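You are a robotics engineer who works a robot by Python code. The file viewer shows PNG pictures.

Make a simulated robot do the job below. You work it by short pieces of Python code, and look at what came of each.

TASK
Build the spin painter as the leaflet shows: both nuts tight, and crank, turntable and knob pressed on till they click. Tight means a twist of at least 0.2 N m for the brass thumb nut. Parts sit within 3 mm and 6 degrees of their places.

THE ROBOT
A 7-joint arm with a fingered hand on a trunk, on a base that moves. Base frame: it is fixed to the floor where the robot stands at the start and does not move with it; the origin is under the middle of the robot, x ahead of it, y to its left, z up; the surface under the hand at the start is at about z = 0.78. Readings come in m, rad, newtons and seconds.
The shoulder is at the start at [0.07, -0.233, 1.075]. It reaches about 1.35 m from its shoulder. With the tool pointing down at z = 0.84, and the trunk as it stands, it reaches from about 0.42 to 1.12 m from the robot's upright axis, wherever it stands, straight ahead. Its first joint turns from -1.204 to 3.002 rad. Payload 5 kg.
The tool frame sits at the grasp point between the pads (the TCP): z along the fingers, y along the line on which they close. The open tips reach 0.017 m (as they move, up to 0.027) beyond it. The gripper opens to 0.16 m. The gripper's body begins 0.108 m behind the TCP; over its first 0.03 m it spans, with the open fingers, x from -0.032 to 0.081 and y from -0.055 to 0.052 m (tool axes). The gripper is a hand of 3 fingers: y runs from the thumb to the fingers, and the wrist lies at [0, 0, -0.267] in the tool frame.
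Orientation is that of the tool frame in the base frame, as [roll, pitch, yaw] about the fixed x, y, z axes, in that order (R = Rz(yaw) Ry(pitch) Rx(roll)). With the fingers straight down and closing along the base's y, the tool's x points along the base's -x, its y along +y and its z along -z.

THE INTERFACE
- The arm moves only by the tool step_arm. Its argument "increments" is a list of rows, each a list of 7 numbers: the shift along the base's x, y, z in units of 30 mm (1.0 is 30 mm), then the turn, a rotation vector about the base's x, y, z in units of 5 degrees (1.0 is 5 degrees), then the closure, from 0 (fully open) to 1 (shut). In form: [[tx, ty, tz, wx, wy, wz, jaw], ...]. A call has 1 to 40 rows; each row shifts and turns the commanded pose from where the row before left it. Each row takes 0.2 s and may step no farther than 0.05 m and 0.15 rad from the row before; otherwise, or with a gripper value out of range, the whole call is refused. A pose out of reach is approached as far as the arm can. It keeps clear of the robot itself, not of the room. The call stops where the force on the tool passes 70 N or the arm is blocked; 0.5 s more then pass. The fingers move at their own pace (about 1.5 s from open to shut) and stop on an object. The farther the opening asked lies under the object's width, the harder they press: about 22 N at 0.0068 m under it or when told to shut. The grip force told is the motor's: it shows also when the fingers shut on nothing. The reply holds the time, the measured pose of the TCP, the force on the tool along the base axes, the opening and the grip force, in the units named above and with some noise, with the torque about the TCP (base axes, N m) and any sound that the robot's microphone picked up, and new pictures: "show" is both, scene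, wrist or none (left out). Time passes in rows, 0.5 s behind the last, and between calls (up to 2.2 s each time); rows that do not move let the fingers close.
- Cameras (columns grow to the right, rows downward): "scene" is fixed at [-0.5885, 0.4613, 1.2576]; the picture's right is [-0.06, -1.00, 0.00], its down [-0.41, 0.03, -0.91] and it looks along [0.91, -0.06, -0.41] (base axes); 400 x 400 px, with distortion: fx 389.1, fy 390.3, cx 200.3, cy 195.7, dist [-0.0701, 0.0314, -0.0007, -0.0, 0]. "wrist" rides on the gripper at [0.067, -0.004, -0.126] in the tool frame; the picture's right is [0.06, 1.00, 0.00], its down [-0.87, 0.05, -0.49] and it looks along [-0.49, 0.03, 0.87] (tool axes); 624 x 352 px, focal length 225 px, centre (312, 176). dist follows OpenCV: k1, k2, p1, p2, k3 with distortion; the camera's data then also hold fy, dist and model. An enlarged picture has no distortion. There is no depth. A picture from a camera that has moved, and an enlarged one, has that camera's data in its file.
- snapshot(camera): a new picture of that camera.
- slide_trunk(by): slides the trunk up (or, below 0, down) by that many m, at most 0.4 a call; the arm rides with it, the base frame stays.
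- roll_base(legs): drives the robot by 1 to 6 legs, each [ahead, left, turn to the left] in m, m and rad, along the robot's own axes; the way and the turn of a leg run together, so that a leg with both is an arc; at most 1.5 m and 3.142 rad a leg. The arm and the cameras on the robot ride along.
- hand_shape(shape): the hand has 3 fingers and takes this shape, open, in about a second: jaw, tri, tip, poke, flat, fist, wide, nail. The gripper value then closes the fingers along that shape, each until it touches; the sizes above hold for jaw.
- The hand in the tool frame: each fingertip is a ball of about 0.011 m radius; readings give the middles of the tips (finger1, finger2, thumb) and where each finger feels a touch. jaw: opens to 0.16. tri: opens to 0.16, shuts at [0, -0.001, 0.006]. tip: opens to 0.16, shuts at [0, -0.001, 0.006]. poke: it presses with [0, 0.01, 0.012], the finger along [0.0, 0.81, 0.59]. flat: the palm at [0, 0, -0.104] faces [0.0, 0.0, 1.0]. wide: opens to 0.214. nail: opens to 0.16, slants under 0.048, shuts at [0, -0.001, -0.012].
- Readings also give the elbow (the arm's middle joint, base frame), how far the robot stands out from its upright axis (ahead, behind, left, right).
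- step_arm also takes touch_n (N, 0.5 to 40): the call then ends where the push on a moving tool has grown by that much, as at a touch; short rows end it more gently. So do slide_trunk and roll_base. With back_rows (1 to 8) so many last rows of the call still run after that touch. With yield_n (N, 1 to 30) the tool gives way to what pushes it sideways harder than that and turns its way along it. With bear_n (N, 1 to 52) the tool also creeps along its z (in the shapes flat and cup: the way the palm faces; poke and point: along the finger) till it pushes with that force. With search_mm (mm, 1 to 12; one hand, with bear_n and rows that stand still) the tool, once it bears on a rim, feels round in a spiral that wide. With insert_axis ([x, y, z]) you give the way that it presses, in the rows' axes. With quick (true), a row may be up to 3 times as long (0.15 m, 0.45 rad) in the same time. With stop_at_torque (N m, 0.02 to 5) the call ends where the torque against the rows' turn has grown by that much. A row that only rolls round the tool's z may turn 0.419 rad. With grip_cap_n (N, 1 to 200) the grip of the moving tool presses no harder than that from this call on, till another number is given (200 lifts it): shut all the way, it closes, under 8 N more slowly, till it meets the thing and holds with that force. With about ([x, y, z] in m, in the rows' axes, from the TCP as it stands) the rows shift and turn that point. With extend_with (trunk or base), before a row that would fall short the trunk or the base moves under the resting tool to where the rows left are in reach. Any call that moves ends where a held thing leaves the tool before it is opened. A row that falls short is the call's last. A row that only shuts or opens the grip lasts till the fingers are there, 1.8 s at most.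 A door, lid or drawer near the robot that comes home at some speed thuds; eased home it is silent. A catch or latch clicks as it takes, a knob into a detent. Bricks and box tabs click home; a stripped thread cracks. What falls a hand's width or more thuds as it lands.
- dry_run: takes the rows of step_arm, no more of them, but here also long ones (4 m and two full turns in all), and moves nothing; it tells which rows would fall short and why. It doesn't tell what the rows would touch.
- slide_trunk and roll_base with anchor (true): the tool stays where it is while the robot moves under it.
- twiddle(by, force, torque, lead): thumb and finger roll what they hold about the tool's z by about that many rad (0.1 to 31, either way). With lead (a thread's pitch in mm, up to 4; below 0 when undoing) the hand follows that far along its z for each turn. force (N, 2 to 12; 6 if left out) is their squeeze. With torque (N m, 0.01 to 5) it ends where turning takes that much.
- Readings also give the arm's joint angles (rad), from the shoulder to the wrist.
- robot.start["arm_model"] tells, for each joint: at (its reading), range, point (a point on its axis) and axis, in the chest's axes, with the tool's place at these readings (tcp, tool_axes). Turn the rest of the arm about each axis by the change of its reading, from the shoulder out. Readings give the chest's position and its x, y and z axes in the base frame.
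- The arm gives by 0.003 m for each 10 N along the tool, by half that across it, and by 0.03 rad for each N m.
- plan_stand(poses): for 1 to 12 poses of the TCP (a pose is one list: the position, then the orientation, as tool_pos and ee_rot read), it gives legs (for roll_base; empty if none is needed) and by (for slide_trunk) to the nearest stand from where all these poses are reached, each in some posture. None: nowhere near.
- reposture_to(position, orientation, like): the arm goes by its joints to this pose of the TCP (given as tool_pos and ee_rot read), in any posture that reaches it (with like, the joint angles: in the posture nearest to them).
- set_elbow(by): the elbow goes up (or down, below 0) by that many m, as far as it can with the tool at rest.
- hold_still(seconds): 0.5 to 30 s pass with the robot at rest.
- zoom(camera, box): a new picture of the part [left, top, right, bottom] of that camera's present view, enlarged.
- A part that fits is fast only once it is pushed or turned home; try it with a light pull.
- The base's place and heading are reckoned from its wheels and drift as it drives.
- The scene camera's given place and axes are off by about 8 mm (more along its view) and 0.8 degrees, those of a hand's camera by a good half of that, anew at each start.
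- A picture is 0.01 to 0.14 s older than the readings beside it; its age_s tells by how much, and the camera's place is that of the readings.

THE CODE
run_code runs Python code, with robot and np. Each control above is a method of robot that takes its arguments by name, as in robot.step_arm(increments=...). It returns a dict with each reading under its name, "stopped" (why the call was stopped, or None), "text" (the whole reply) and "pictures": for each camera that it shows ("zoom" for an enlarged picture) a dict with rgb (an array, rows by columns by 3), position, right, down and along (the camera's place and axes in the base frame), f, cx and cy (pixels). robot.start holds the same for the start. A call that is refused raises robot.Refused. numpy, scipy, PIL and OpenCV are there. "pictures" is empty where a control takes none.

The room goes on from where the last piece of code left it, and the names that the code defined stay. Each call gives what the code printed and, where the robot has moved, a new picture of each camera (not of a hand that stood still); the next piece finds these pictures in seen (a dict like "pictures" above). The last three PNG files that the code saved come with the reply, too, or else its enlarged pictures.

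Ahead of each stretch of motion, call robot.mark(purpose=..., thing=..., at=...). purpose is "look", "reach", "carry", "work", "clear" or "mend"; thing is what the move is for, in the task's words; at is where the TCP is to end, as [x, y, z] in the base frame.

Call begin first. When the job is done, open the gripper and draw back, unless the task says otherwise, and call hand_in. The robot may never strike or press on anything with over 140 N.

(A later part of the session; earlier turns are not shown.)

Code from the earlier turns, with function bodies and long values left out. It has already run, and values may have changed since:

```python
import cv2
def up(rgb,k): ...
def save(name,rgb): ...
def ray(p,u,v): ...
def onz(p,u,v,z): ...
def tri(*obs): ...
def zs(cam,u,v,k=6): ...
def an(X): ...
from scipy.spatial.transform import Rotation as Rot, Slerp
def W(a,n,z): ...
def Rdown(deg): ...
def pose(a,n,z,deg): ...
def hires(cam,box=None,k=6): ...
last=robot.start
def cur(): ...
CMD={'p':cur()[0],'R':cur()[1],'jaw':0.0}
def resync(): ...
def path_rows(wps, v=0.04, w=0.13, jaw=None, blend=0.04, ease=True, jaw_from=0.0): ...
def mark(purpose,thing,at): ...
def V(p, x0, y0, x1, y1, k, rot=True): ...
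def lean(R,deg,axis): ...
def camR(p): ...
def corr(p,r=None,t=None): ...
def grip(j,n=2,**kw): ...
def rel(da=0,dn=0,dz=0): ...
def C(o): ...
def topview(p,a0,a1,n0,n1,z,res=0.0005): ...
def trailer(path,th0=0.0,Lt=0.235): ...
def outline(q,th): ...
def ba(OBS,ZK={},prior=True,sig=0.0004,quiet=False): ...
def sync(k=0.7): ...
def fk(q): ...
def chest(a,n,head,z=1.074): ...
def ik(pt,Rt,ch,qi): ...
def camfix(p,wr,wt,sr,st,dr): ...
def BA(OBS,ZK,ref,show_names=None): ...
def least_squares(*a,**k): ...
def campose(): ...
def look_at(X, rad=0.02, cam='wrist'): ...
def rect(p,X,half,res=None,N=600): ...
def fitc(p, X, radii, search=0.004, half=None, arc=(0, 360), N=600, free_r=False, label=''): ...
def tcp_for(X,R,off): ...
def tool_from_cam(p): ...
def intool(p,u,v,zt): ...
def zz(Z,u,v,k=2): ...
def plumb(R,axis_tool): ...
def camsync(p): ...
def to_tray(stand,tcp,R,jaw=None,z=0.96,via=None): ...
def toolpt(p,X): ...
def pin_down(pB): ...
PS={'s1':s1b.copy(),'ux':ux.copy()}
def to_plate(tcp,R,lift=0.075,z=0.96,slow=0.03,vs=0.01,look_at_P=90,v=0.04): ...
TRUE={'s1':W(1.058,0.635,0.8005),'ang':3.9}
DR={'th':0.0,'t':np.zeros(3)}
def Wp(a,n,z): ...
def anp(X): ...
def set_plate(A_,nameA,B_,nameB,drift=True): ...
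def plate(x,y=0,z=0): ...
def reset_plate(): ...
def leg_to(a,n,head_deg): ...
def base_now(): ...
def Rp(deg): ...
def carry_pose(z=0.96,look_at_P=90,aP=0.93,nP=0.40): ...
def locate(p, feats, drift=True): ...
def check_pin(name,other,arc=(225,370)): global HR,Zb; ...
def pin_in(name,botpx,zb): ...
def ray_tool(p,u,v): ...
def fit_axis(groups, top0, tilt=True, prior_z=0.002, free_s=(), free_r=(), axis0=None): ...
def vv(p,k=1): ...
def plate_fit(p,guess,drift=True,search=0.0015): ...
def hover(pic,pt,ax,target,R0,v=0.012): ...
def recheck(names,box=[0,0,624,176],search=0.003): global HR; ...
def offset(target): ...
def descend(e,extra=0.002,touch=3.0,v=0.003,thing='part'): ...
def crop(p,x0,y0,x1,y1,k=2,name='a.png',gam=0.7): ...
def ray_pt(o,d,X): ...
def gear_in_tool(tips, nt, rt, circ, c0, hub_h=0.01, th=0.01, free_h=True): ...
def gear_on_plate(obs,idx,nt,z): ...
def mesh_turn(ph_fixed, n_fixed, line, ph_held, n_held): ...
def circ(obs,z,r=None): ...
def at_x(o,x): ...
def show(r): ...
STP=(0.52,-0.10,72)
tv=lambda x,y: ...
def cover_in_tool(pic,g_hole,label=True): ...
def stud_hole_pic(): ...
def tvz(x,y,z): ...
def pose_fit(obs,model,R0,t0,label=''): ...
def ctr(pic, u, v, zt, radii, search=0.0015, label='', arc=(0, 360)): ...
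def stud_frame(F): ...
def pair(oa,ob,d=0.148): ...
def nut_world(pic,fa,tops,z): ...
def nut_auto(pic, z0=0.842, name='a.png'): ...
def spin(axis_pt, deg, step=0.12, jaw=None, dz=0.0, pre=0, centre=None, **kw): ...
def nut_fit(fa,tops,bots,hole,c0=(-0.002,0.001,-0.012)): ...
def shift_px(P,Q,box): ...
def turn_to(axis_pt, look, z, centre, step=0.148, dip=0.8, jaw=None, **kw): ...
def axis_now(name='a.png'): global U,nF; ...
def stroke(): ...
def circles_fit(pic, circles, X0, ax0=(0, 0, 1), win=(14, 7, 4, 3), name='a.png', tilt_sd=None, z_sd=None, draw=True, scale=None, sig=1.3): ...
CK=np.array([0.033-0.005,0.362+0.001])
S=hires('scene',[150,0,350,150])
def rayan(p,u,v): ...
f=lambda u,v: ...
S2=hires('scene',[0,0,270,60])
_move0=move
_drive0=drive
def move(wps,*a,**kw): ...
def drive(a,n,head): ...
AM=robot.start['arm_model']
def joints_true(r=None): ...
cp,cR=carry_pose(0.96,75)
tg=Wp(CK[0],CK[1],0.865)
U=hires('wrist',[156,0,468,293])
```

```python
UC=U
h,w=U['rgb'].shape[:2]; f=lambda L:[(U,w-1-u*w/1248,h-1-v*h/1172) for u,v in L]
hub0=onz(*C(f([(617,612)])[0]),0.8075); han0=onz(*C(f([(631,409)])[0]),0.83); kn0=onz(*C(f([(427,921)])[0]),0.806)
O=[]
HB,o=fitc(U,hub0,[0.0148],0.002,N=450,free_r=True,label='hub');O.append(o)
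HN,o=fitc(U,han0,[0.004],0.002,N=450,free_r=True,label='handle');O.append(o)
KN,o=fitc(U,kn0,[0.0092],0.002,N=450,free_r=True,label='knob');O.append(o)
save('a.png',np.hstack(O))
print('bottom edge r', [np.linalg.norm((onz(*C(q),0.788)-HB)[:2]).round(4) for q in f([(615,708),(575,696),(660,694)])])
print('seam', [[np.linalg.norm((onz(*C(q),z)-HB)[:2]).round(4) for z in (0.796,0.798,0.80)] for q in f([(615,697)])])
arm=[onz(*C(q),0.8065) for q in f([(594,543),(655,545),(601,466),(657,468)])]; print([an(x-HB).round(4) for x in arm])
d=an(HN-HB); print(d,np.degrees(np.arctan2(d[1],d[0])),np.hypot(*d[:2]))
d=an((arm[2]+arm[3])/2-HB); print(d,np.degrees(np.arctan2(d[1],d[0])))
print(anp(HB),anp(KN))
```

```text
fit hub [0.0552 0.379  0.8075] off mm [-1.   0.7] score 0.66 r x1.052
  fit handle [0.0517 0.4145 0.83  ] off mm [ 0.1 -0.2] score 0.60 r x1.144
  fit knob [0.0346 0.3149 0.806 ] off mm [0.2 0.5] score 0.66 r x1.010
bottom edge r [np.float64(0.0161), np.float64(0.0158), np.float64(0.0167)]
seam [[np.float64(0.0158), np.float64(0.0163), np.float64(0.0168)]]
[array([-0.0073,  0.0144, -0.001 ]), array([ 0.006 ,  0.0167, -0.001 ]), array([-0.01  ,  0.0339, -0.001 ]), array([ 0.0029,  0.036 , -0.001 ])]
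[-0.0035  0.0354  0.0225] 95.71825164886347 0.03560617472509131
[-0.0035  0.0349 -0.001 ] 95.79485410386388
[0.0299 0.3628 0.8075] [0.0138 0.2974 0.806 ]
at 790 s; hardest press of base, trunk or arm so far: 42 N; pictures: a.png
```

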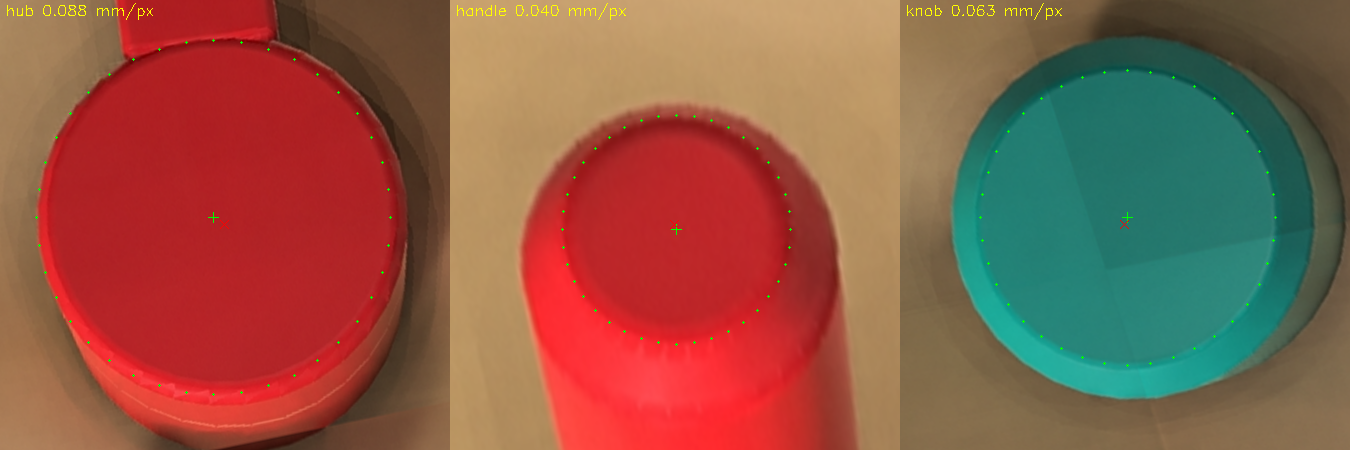

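```python
HB=HB+W(0.00045,0.0004,0)
CMD['p'],CMD['R']=tool_from_cam(U)
R=Rdown(96.3)*Rot.from_rotvec([np.radians(-0.8),0,0]); tg=tcp_for(HB,R,[0,0.003,0]); tg[2]=0.8078
mark('reach','red crank',tg)
r=move([(tg+[0,0,0.025],R),(tg,R)],v=0.015,blend=0.02,jaw=0.72,extra=1)
U=hires('wrist',[208,59,416,235])
CRK=[(0.0195,0.015),(0.0185,0.0161)]
save('a.png',U['rgb'][::-1,::-1])
X,o=fitc(U,HB,[0.015],0.003,N=450,label='hub'); print(toolpt(U,X)*1000); save('b.png',o)
```

```text
t 792.1 stop: None | tcp(a,n,z) [0.0581 0.3798 0.8067] z-axis [-0.02  -0.001 -1.   ] look 96.5 | F [-0.3  0.3 -0.3] T [ 0.   -0.03  0.  ] w 0.0438 g 0.0
   q [2.105, 0.143, -1.981, 2.004, -1.04, 0.337, 1.93] elbow [0.45 0.42 1.35]
   >> joints allow a turn about the tool's z of: [1.047, -5.061] | hardest press of base, trunk or arm so far: 42 N | stops so far: 2
   err mm [-0.5  0.  -1.1] deg 0.38
  fit hub [0.0566 0.3782 0.8075] off mm [ 1.  -1.2] score 0.58 r x1.000
[ 1.5459  2.4669 -1.1943]
at 792 s; hardest press of base, trunk or arm so far: 42 N; pictures: scene, wrist, a.png, b.png
```

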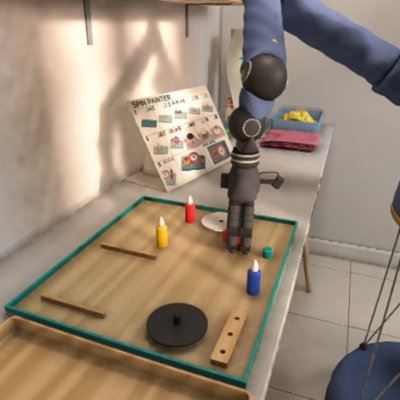

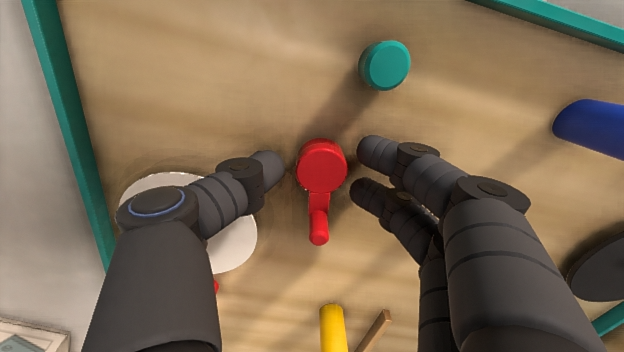

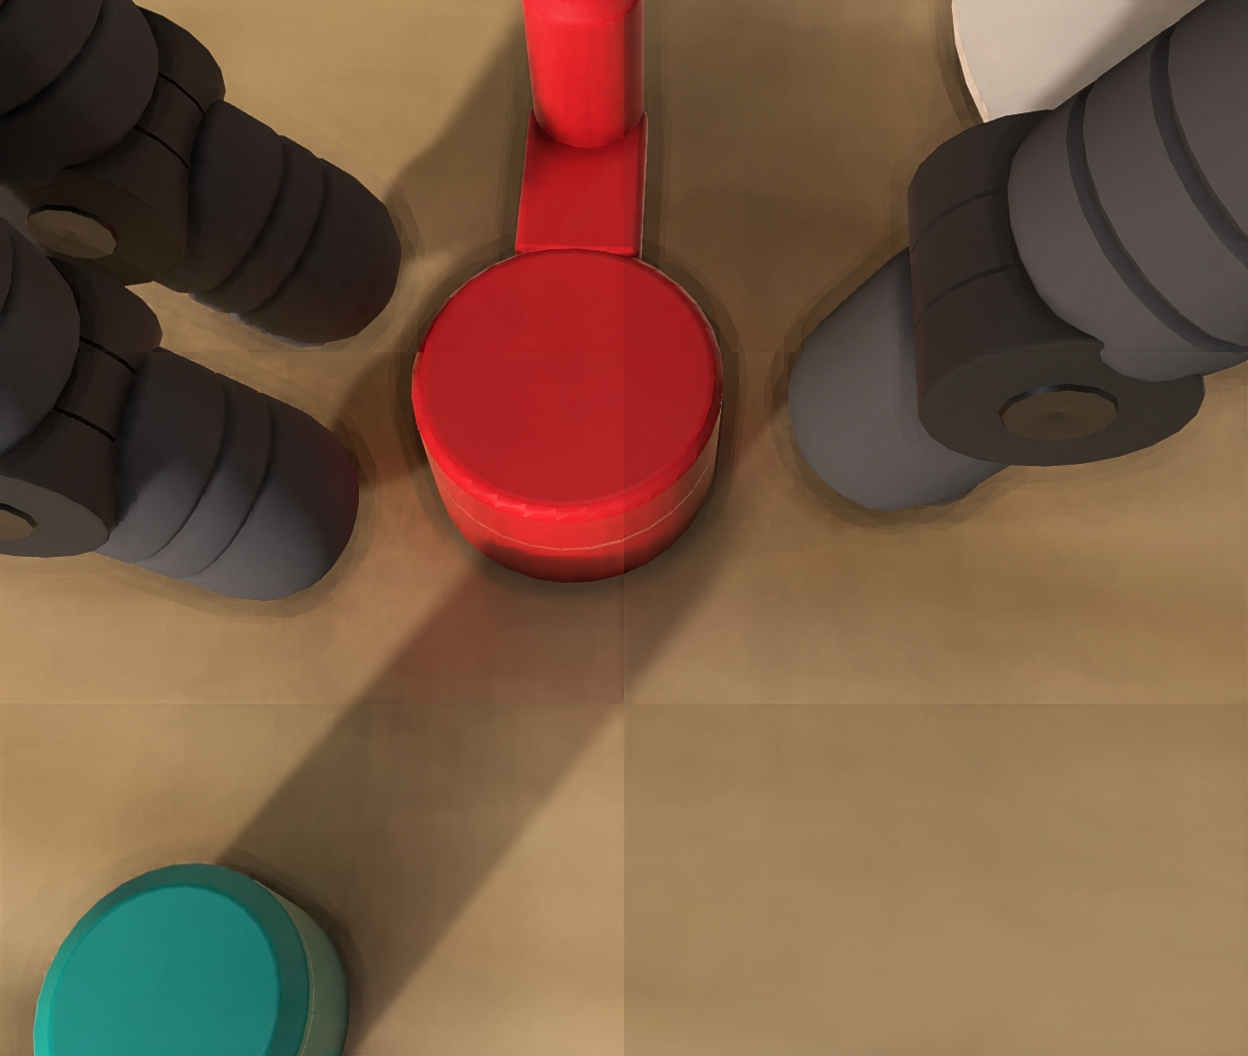

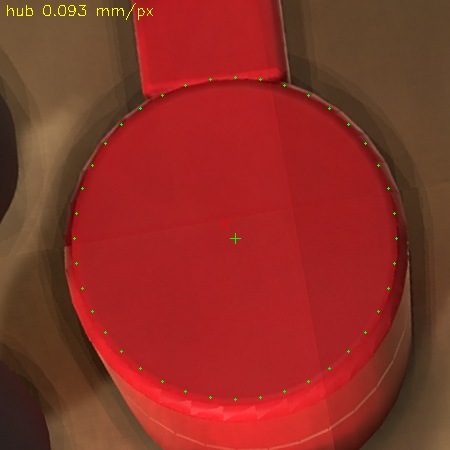

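```python
r=grip(1.0,3,grip_cap_n=15)
print([l for l in r['text'].split('\n') if l.startswith('fingertips')])
UG=hires('wrist',[260,100,364,276])
mark('carry','red crank',plate('otop',0,0.01))
sync(); r=move([(rel(0,0,0.025),None)],v=0.008,ease=False,check=False,extra=1)
U=hires('wrist',[260,100,364,276])
save('a.png',np.hstack([UG['rgb'][::-1,::-1],U['rgb'][::-1,::-1]]))
save('b.png',up(zs('scene',240,235,6)['rgb'],2))
```

```text
t 793.5 stop: None | tcp(a,n,z) [0.0581 0.3798 0.8067] z-axis [-0.02  -0.001 -1.   ] look 96.5 | F [-0.1 -0.   0.3] T [ 0.02 -0.   -0.04] w 0.0236 g 15.6
   q [2.105, 0.143, -1.981, 2.004, -1.04, 0.337, 1.93] elbow [0.45 0.42 1.35]
   >> mean force: [0.04, -0.03, 0.12] | touch: [[0.0111, 0.0155, 0.0063], [-0.0103, 0.0157, 0.0064], [0.0016, -0.0138, 0.0045]] | joints allow a turn about the tool's z of: [1.047, -5.061] | hardest press of base, trunk or arm so far: 42 N | stops so far: 2
['fingertips: [[0.0147, 0.0234, 0.0054], [-0.0151, 0.0225, 0.0064], [-0.0002, -0.0231, 0.0048]]']
t 794.8 stop: None | tcp(a,n,z) [0.0583 0.3791 0.8331] z-axis [-0.02  -0.001 -1.   ] look 96.5 | F [ 0.3 -0.4  0. ] T [-0.04  0.   -0.03] w 0.0236 g 14.8
   q [2.131, 0.154, -1.957, 2.002, -1.059, 0.374, 1.925] elbow [0.46 0.41 1.36]
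   >> touch: [[0.0105, 0.0157, 0.0059], [-0.0095, 0.0146, 0.0059], [0.0, -0.0137, 0.0057]] | joints allow a turn about the tool's z of: [1.047, -5.061] | hardest press of base, trunk or arm so far: 42 N | stops so far: 2
   err mm [ 0.  -0.7  1.1] deg 0.11
at 795 s; hardest press of base, trunk or arm so far: 42 N; pictures: scene, wrist, a.png, b.png
```

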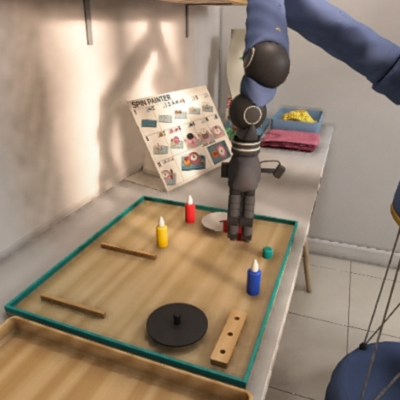

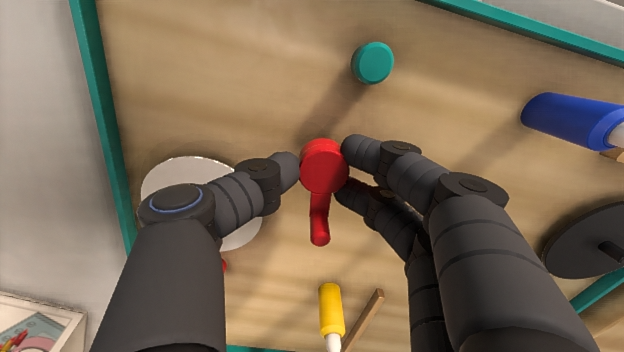

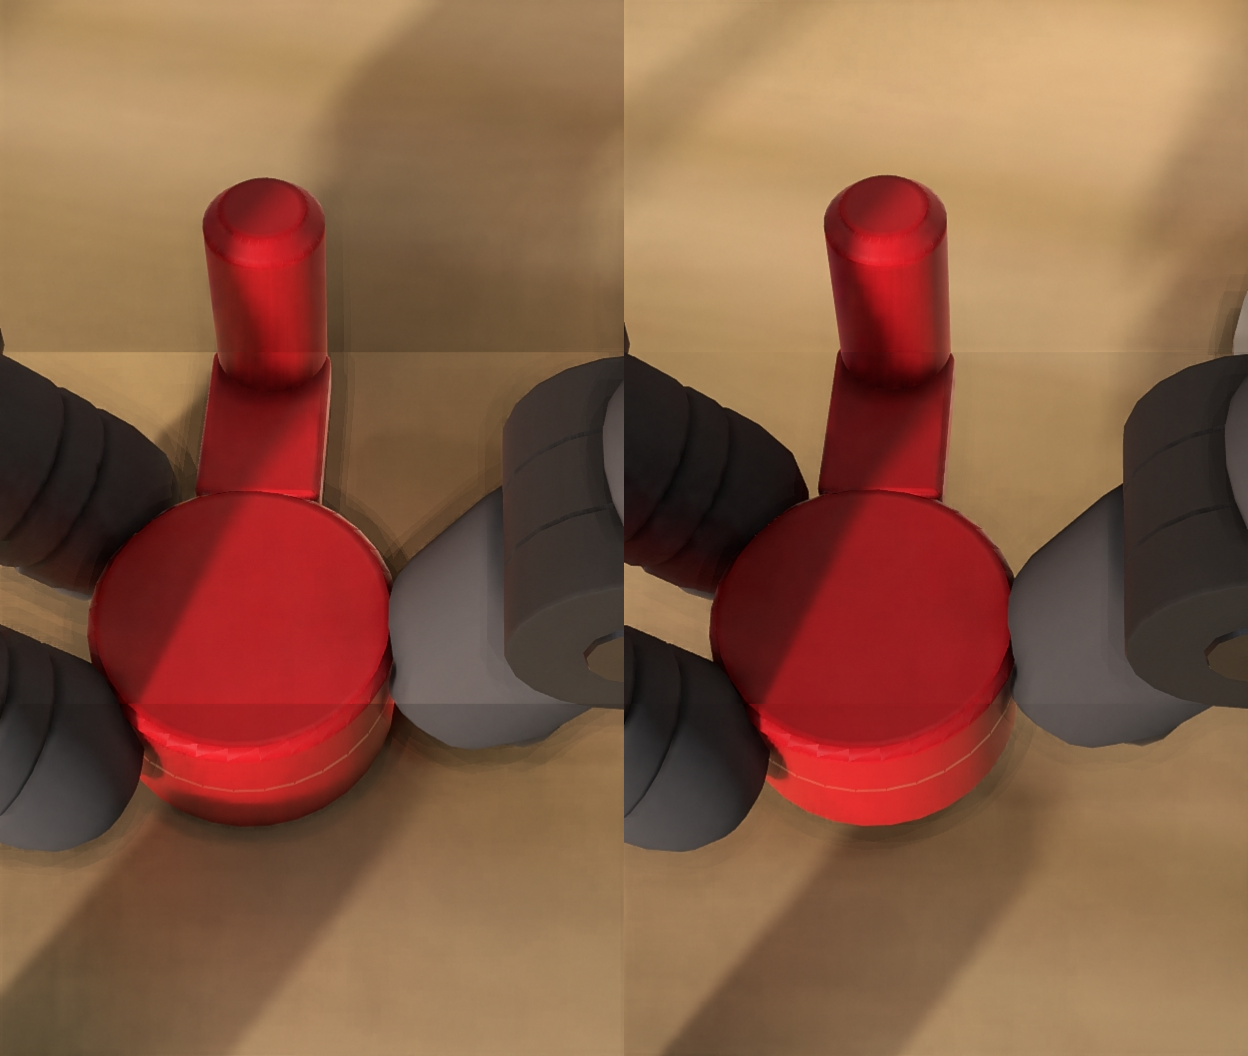

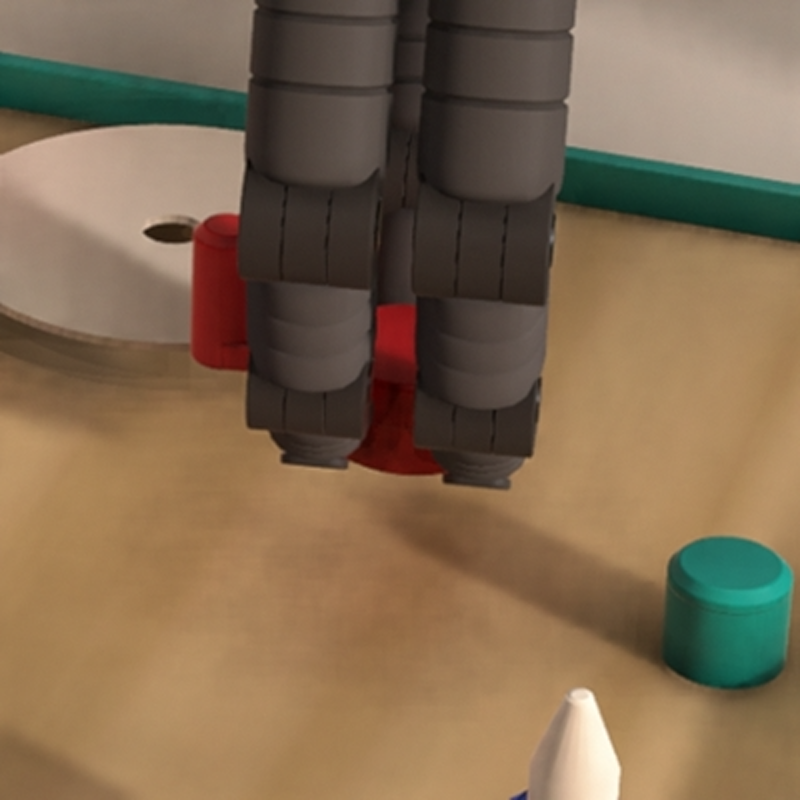

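```python
O=[]
X,o=fitc(UG,HB,[0.015],0.003,N=450,label='top');O.append(o)
Xb,o=fitc(UG,np.r_[X[:2],0.788],[0.0161],0.002,N=450,arc=(215,335),label='bottom');O.append(o)
Hn,o=fitc(UG,np.r_[(X+HN-HB)[:2],0.83],[0.0043],0.003,N=450,label='handle');O.append(o)
save('a.png',np.hstack(O))
tc,Rc=tool_from_cam(UG)
ck_top=toolpt(UG,X); ck_bot=toolpt(UG,np.r_[X[:2],0.788]); ck_ax=Rc.inv().apply([0,0,-1]); ck_han=toolpt(UG,Hn)
print(ck_top*1000,ck_bot*1000,toolpt(UG,Xb)*1000,ck_ax,ck_han*1000)
d=an(Hn-X); lk=np.degrees(np.arctan2(*an(Rc.apply([-1,0,0]))[1::-1])); ck_rel=np.degrees(np.arctan2(d[1],d[0]))-lk; print('handle rel look',ck_rel)
tc,Rc=tool_from_cam(U)
X2,o=fitc(U,tc+Rc.apply(ck_top),[0.015],0.002,N=450,label='top'); H2,o2=fitc(U,tc+Rc.apply(ck_han),[0.0043],0.002,N=450,label='handle'); print(toolpt(U,X2)*1000,toolpt(U,H2)*1000)
save('b.png',np.hstack([o,o2]))
```

```text
fit top [0.0553 0.3784 0.8075] off mm [-0.3 -1. ] score 0.57 r x1.000
  fit bottom [0.0553 0.3781 0.788 ] off mm [-0.  -0.3] score 0.79 r x1.000
  fit handle [0.0516 0.4128 0.83  ] off mm [ 0.3 -0.7] score 0.63 r x1.000
[ 1.2024  3.7304 -1.1645] [ 1.1959  3.3831 18.3324] [ 1.5147  3.423  18.3332] [-0.0003 -0.0178  0.9998] [-33.3379   3.9394 -23.6759]
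handle rel look -0.3184430625896937
  fit top [0.0537 0.3786 0.8336] off mm [-0.3  0.2] score 0.52 r x1.000
  fit handle [0.0501 0.413  0.8561] off mm [-0.3  0.3] score 0.52 r x1.000
[ 0.992   4.0074 -1.1591] [-33.6468   4.2561 -23.6697]
at 795 s; hardest press of base, trunk or arm so far: 42 N; pictures: a.png, b.png
```

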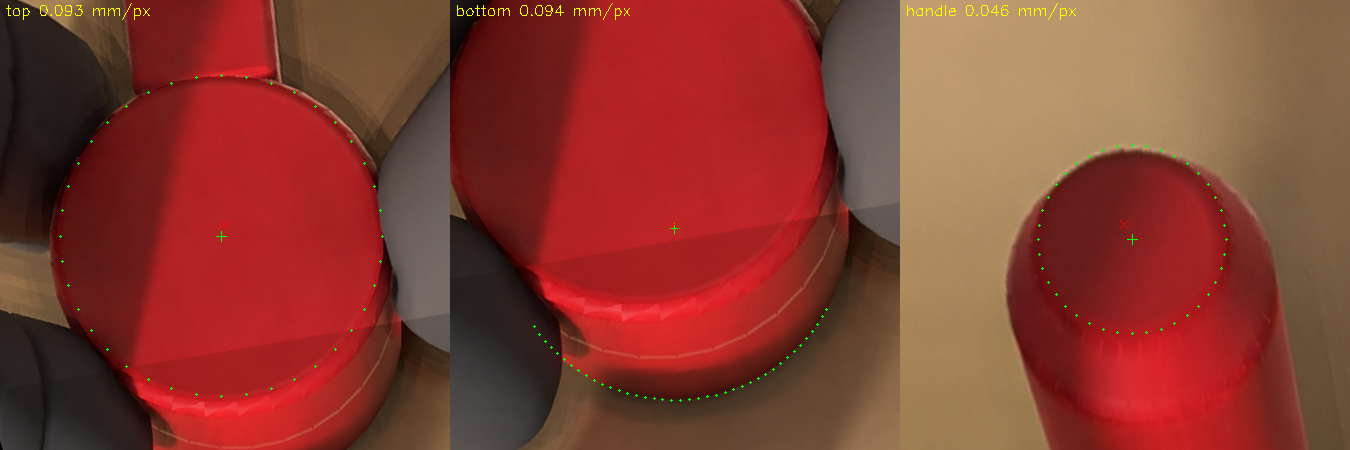

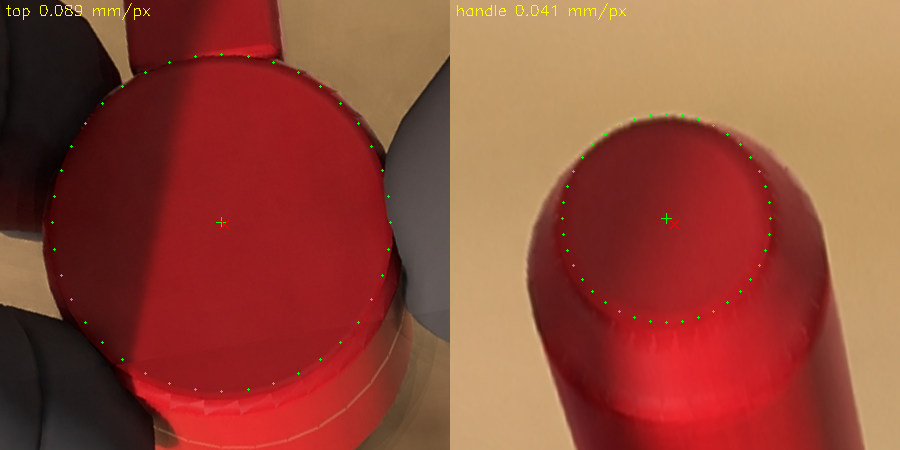

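```python
def to_plate(tcp,R,lift=0.075,look_at_P=90,v=0.04,zmid=0.912,z=0.96):
    sync(); cp,cR=carry_pose(z,look_at_P)
    move([(rel(0.005,0,lift),None),(cp,cR)],blend=0.08,v=v)
    drive(*STP)
    p=CMD['p'].copy(); n0,n1=anp(p)[1],anp(tcp)[1]; s=min(0.6,(0.5-n0)/(n1-n0)); rv=(R*CMD['R'].inv()).as_rotvec()
    m1=np.r_[p[:2]+(tcp[:2]-p[:2])*s,zmid]; m2=np.r_[p[:2]+(tcp[:2]-p[:2])*0.88,max(tcp[2],min(zmid,tcp[2]+0.012))]
    r=move([(m1,Rot.from_rotvec(rv*0.55)*CMD['R']),(m2,R),(tcp,R)],blend=0.04,extra=1,v=v)
    print('   forearm end',joints_true()[4].round(3)); return r
def leave(look_at_P=90,jaw=None,rise=0.905,jaw_from=0.4,v=0.04):
    cp,cR=carry_pose(0.96,look_at_P); p=CMD['p'].copy(); n0,n1=anp(p)[1],anp(cp)[1]; s=max(0.3,(n0-0.49)/(n0-n1)); rv=(cR*CMD['R'].inv()).as_rotvec()
    return move([(np.r_[p[:2],max(rise,p[2])],None),(np.r_[p[:2]+(cp[:2]-p[:2])*s,max(rise,0.91)],Rot.from_rotvec(rv*s*0.8)*CMD['R']),(cp,cR)],blend=0.03,jaw=jaw,jaw_from=jaw_from,v=v)
ck_pt=np.array([0.0013,0.00365,0.0183])
reset_plate(); R=plumb(Rp(3.9+0.3),ck_ax)
tg=tcp_for(plate('otop',0,0.03),R,ck_pt); print(anp(tg))
r=to_plate(tg,R,lift=0.06,look_at_P=62)
U=hires('wrist',[104,0,520,293])
save('a.png',cv2.resize(U['rgb'][::-1,::-1],(1400,986),interpolation=cv2.INTER_AREA))
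```

```text
[1.0596 0.6311 0.8947]
t 797.5 stop: None | tcp(a,n,z) [0.3591 0.4148 0.959 ] z-axis [-0.002 -0.002 -1.   ] look 91.2 | F [-0.2 -0.2  0. ] T [ 0.01 -0.    0.02] w 0.0236 g 14.9
   q [2.419, 0.686, -2.063, 2.239, -1.243, 0.548, 1.656] elbow [0.77 0.3  1.41]
   >> touch: [[0.0106, 0.0168, 0.0069], [-0.0106, 0.0141, 0.0064], [0.0012, -0.0142, 0.0057]] | joints allow a turn about the tool's z of: [1.222, -4.712] | hardest press of base, trunk or arm so far: 42 N | stops so far: 2
   err mm [ 1.7  1.9 -1. ] deg 0.19
t 799.5 stop: None | tcp(a,n,z) [0.8998 0.3452 0.9593] z-axis [-0.    -0.003 -1.   ] look 57.6 | F [-0.5 -0.1  0. ] T [-0.01  0.03  0.  ] w 0.0235 g 14.9
   q [2.419, 0.681, -2.061, 2.239, -1.243, 0.548, 1.66] elbow [1.18 0.02 1.4 ]
   >> touch: [[0.0114, 0.0147, 0.006], [-0.0113, 0.0151, 0.0059], [0.0015, -0.0143, 0.0054]] | hardest press of base, trunk or arm so far: 42 N | stops so far: 2
   base [ 0.509  -0.1198] 67.4
t 803.1 stop: None | tcp(a,n,z) [1.101  0.5758 0.8959] z-axis [-0.     0.017 -1.   ] look 0.0 | F [-0.1 -0.8 -1.5] T [ 0.01 -0.    0.01] w 0.023 g 15.1
   q [2.162, 0.559, -2.21, 1.527, -1.281, 0.492, 2.065] elbow [1.17 0.15 1.33]
   >> touch: [[0.0105, 0.0149, 0.0068], [-0.0105, 0.0141, 0.0063], [0.0013, -0.0133, 0.0052]] | joints allow a turn about the tool's z of: [0.873, -5.061] | hardest press of base, trunk or arm so far: 42 N | stops so far: 2
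   err mm [ 0.3 -0.6  1.2] deg 0.3
   forearm end [1.022 0.598 1.248]
at 803 s; hardest press of base, trunk or arm so far: 42 N; pictures: scene, wrist, a.png
```

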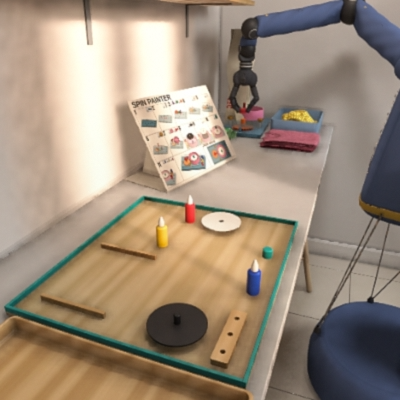

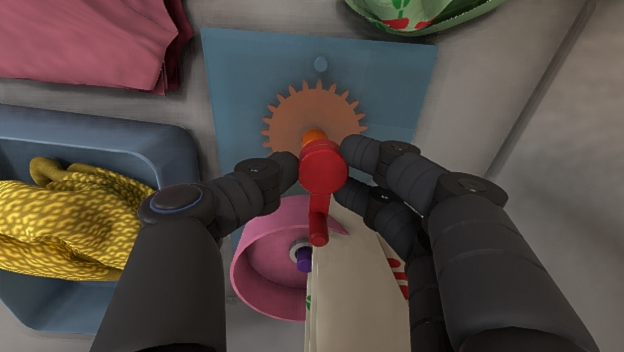

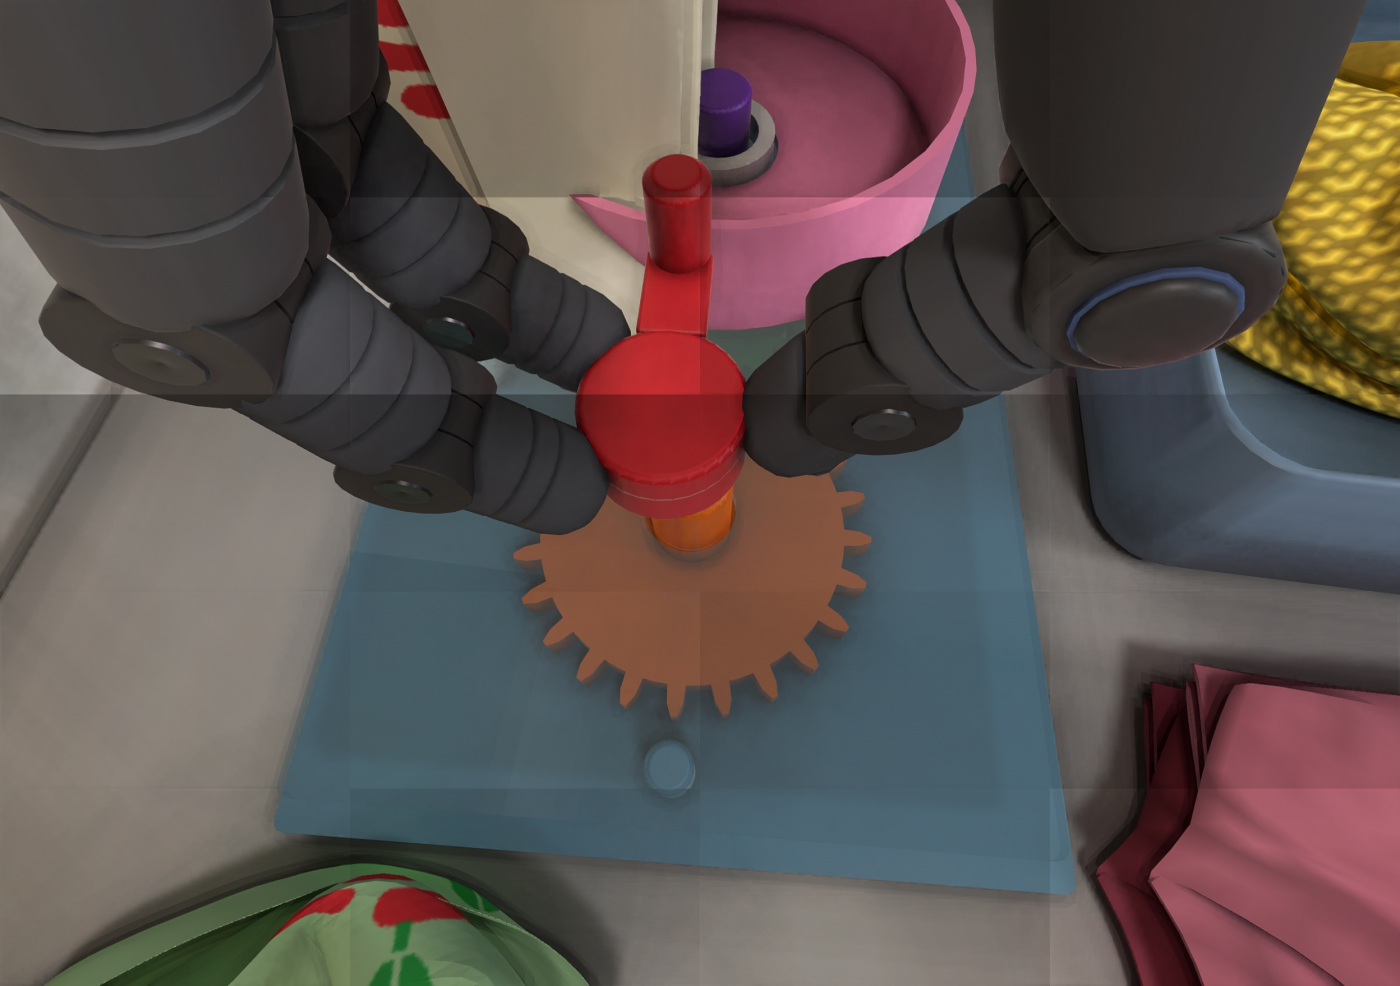

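```python
h,w=U['rgb'].shape[:2]; f=lambda L:[(U,w-1-u*w/1400,h-1-v*h/986) for u,v in L]
root=f([(541,568),(550,603),(570,638),(600,664),(650,683),(698,686),(742,676),(783,654),(815,624),(838,565),(843,520)])
G0,rr=circ(root,0.8102); print(an(G0),rr, an(G0-plate('og')))
O=[]
G,o=fitc(U,G0,[rr],0.002,N=700,arc=(95,270),free_r=True,label='root');O.append(o)
P0=onz(*C(f([(669,768)])[0]),0.8222); Pp,o=fitc(U,P0,[0.0052],0.002,N=700,free_r=True,label='post');O.append(o)
save('a.png',np.hstack(O))
fm=crop(U,1050,820,1400,1060,4,'b.png')
d=an(G-Pp); print(d,np.degrees(np.arctan2(d[1],d[0])))
```

```text
[1.1068 0.5782 0.8102] 0.043818160562752215 [ 0.0074 -0.0022 -0.0003]
  fit root [1.107  0.5774 0.8102] off mm [ 0.1 -0.9] score 0.52 r x0.993
  fit post [1.0428 0.5776 0.8222] off mm [-0.6 -0.7] score 0.70 r x1.054
[ 0.0641 -0.0002 -0.012 ] -0.20124651196617038
at 803 s; hardest press of base, trunk or arm so far: 42 N; pictures: a.png, b.png
```

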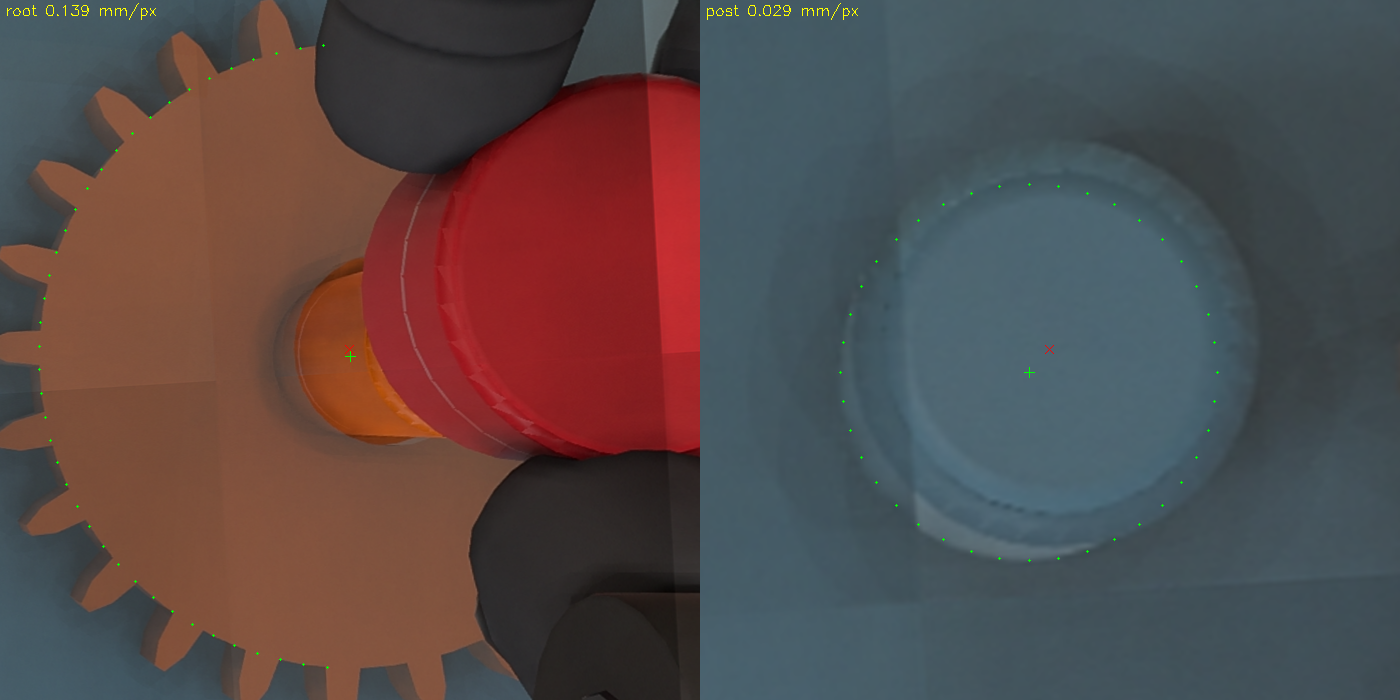

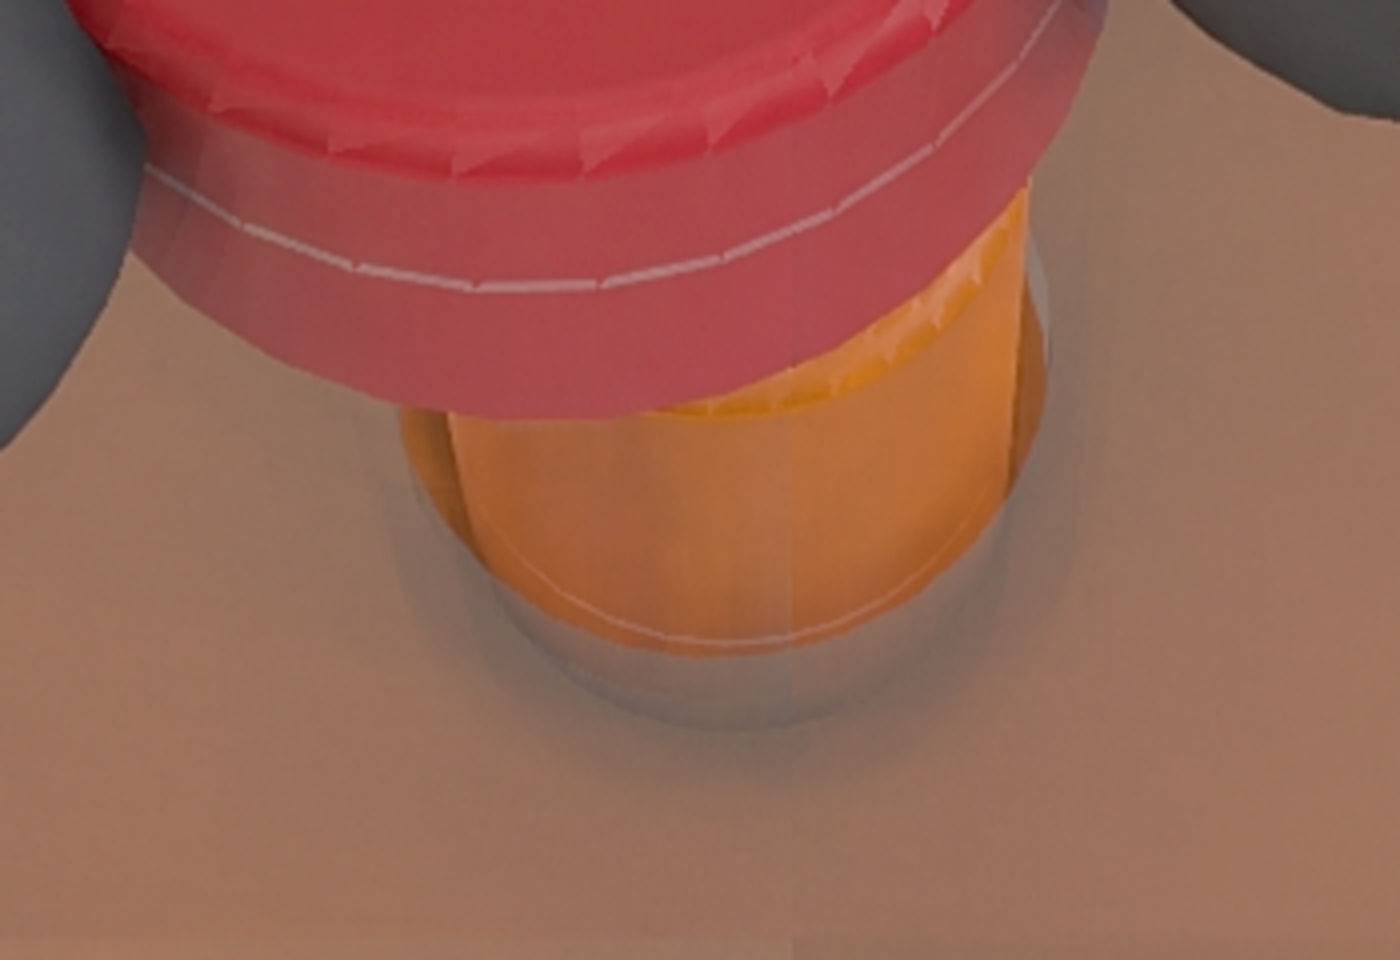

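```python
T1,_=circ(fm([(660,415),(740,419),(830,403),(900,368),(960,322),(1000,270)]),0.8448,0.011); print('top arc',an(T1))
T2,_=circ(fm([(420,470),(490,572),(600,638),(720,659),(850,634),(960,560),(1030,450),(1046,370)]),0.827,0.0133); print('cover hole',an(T2))
T3,_=circ(fm([(520,632),(600,692),(730,729),(850,706),(940,645)]),0.8102,0.011); print('foot',an(T3))
tc,Rc=tool_from_cam(U)
X2,o=fitc(U,tc+Rc.apply(ck_top),[0.015],0.002,N=450,label='top'); H2,o2=fitc(U,tc+Rc.apply(ck_han),[0.0043],0.002,N=450,label='handle')
X3,o3=fitc(U,tc+Rc.apply(ck_pt),[0.0161],0.002,N=450,arc=(125,240),label='bot')
print(toolpt(U,X2)*1000,toolpt(U,H2)*1000,toolpt(U,X3)*1000)
save('a.png',np.hstack([o,o2,o3]))
```

```text
top arc [1.1072 0.577  0.8448]
cover hole [1.1071 0.5778 0.827 ]
foot [1.1072 0.5772 0.8102]
  fit top [1.1006 0.5807 0.896 ] off mm [ 0.4 -0.1] score 0.51 r x1.000
  fit handle [1.1354 0.5801 0.9185] off mm [ 0.6 -0.4] score 0.54 r x1.000
  fit bot [1.1003 0.5807 0.8766] off mm [ 0.2 -0.3] score 0.68 r x1.000
[ 0.7801  3.6532 -1.1659] [-33.953   3.543 -23.683] [ 1.0904  3.3833 18.2952]
at 803 s; hardest press of base, trunk or arm so far: 42 N; pictures: a.png
```

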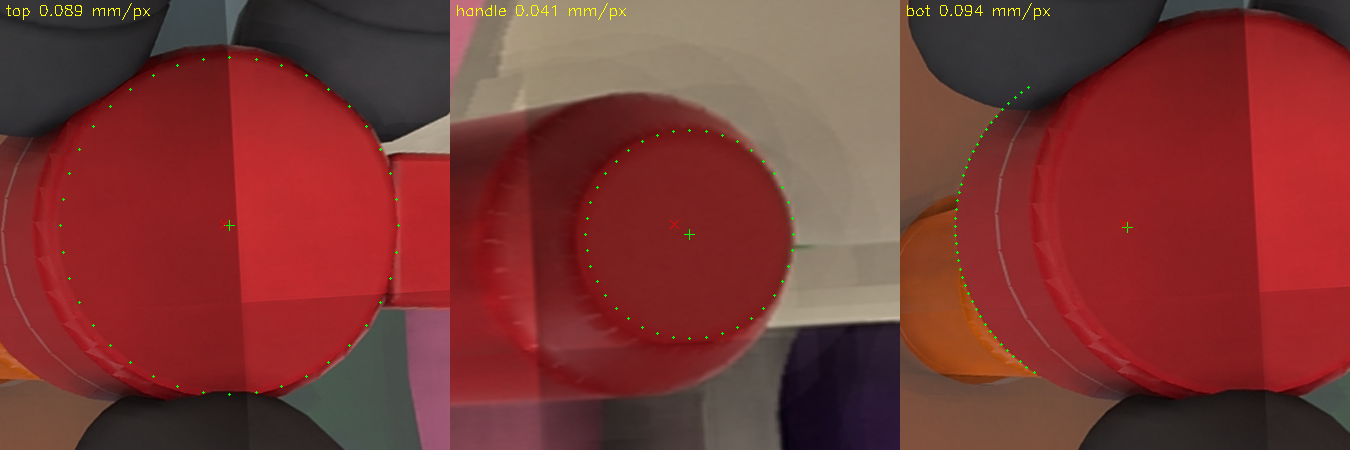

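```python
def setplate(s1,ang):
    PS['s1']=np.array(s1,float); a=np.radians(ang-24.5); PS['ux']=np.array([np.cos(a),np.sin(a),0])
    DR['th']=a-np.radians(TRUE['ang']-24.5); DR['t']=PS['s1']-Rot.from_euler('z',DR['th']).apply(TRUE['s1']); DR['t'][2]=0
setplate(np.r_[G[:2],0.8002],-0.1)
ck_pt=np.array([0.001,0.0034,0.0183]); OT=np.r_[T1[:2],0.846]; dOT=OT-G
r=hover(U,ck_pt,ck_ax,OT+[0,0,0.0035],Rdown(0.0))
HR=hires('wrist',[208,59,416,235])
G2,o=fitc(HR,G,[0.0435],0.003,N=700,arc=(110,255),label='root')
tc,Rc=tool_from_cam(HR)
X3,o3=fitc(HR,tc+Rc.apply(ck_pt),[0.0161],0.002,N=700,arc=(125,240),label='bot'); print(toolpt(HR,X3)*1000)
save('a.png',np.hstack([o,o3])); e=offset(G2+dOT)
save('b.png',up(zs('scene',245,115,6)['rgb'],2))
```

```text
t 804.2 stop: None | tcp(a,n,z) [1.1079 0.5716 0.8679] z-axis [-0.     0.017 -1.   ] look 0.0 | F [0.2 0.1 0. ] T [-0.03  0.02 -0.01] w 0.023 g 15.5
   q [2.133, 0.578, -2.21, 1.539, -1.262, 0.459, 2.068] elbow [1.18 0.14 1.31]
   >> touch: [[0.0109, 0.0155, 0.0059], [-0.0104, 0.0134, 0.0058], [0.001, -0.0141, 0.0057]] | joints allow a turn about the tool's z of: [0.873, -5.061] | hardest press of base, trunk or arm so far: 42 N | stops so far: 2
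   err mm [-0.3 -1.7  0.2] deg 0.07
  fit root [1.1071 0.5753 0.8102] off mm [ 0.1 -2. ] score 0.51 r x1.000
  fit bot [1.1075 0.5748 0.8503] off mm [-0.1  0. ] score 0.66 r x1.000
[ 1.0818  3.4126 18.3002]
off mm [-0.2  0.2 -4.3] lean deg [ 0.  -0.1]
at 804 s; hardest press of base, trunk or arm so far: 42 N; pictures: scene, wrist, a.png, b.png
```

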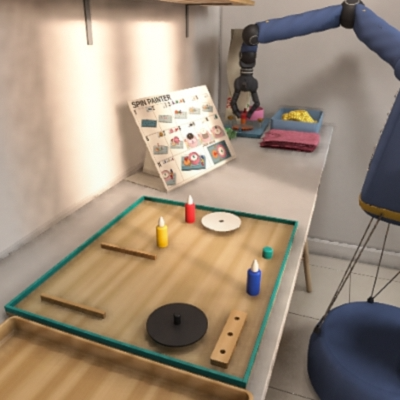

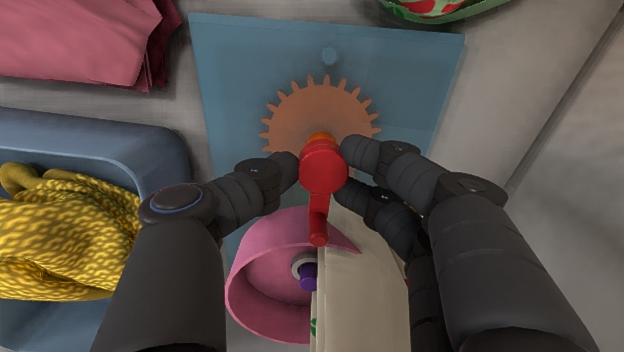

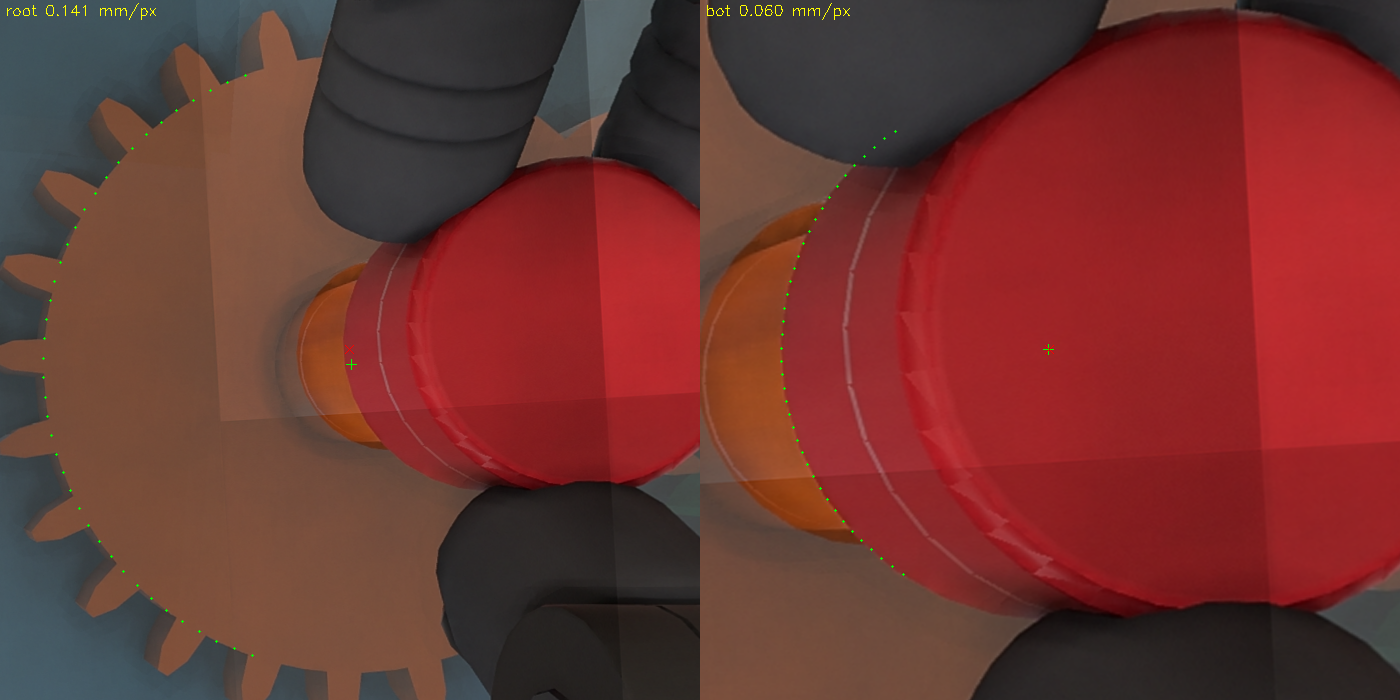

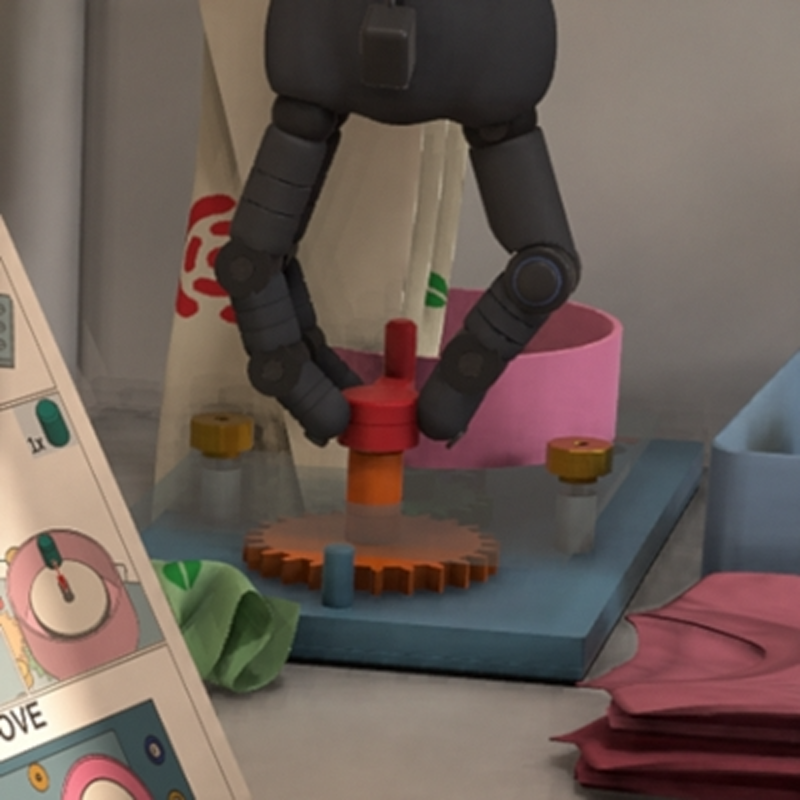

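```python
z0=cur()[0][2]
e2=e+[0,0,-0.0105]
p=CMD['p'].copy(); mark('work','red crank',p+e2)
r=move([(p+np.r_[e[:2],-0.001],None),(p+e2-[0,0,0.002],None)],v=0.003,blend=0,ease=False,touch_n=6,grip_cap_n=25)
print('down',(z0-cur()[0][2])*1000); print(r['text'][:400])
HR=hires('wrist',[260,100,364,276]); save('a.png',np.hstack([UG['rgb'][::-1,::-1],HR['rgb'][::-1,::-1]]))
save('b.png',up(zs('scene',245,115,6)['rgb'],2))
```

```text
t 805.5 stop: stopped in row 4: the force on the tool changed by as much as was asked; the commanded pose now lies on the row's line, as far along as the tool got | tcp(a,n,z) [1.1091 0.5717 0.8665] z-axis [-0.     0.017 -1.   ] look 0.0 | F [1.1 0.8 2.3] T [ 0.04 -0.    0.  ] w 0.023 g 21.8
   q [2.135, 0.576, -2.22, 1.541, -1.251, 0.459, 2.072] elbow [1.18 0.14 1.32]
   >> touch: [[0.0106, 0.0152, 0.0057], [-0.01, 0.0151, 0.0054], [0.0006, -0.0147, 0.0051]] | joints allow a turn about the tool's z of: [0.873, -5.061] | hardest press of base, trunk or arm so far: 42 N | stops so far: 2 | stopped in row 4: the force on the tool changed by as much as was asked; the commanded pose now lies on the row's line, as far along as the tool got
   err mm [ 0.8  0.4 14.8] deg 0.06
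down 1.3999999999999568
t: 805.5
tool_pos: [1.2463, 0.0603, 0.8665]
ee_rot: [3.125, 0.0, 2.714]
ft_force: [1.3, 0.3, 2.3]
ft_torque: [0.04, -0.02, 0.0]
gripper_width: 0.023
grasp_force: 21.8
shape: tip
fingertips: [[0.015, 0.0223, 0.0061], [-0.015, 0.0206, 0.005], [-0.0008, -0.021, 0.0044]]
touch: [[0.0106, 0.0152, 0.0057], [-0.01, 0.0151, 0.0054], [0.0006, -0.0147, 0.0051]]
joint angles: [2.135, 0.576, -2.22, 1.541, -1.
at 805 s; hardest press of base, trunk or arm so far: 42 N; pictures: scene, wrist, a.png, b.png
```

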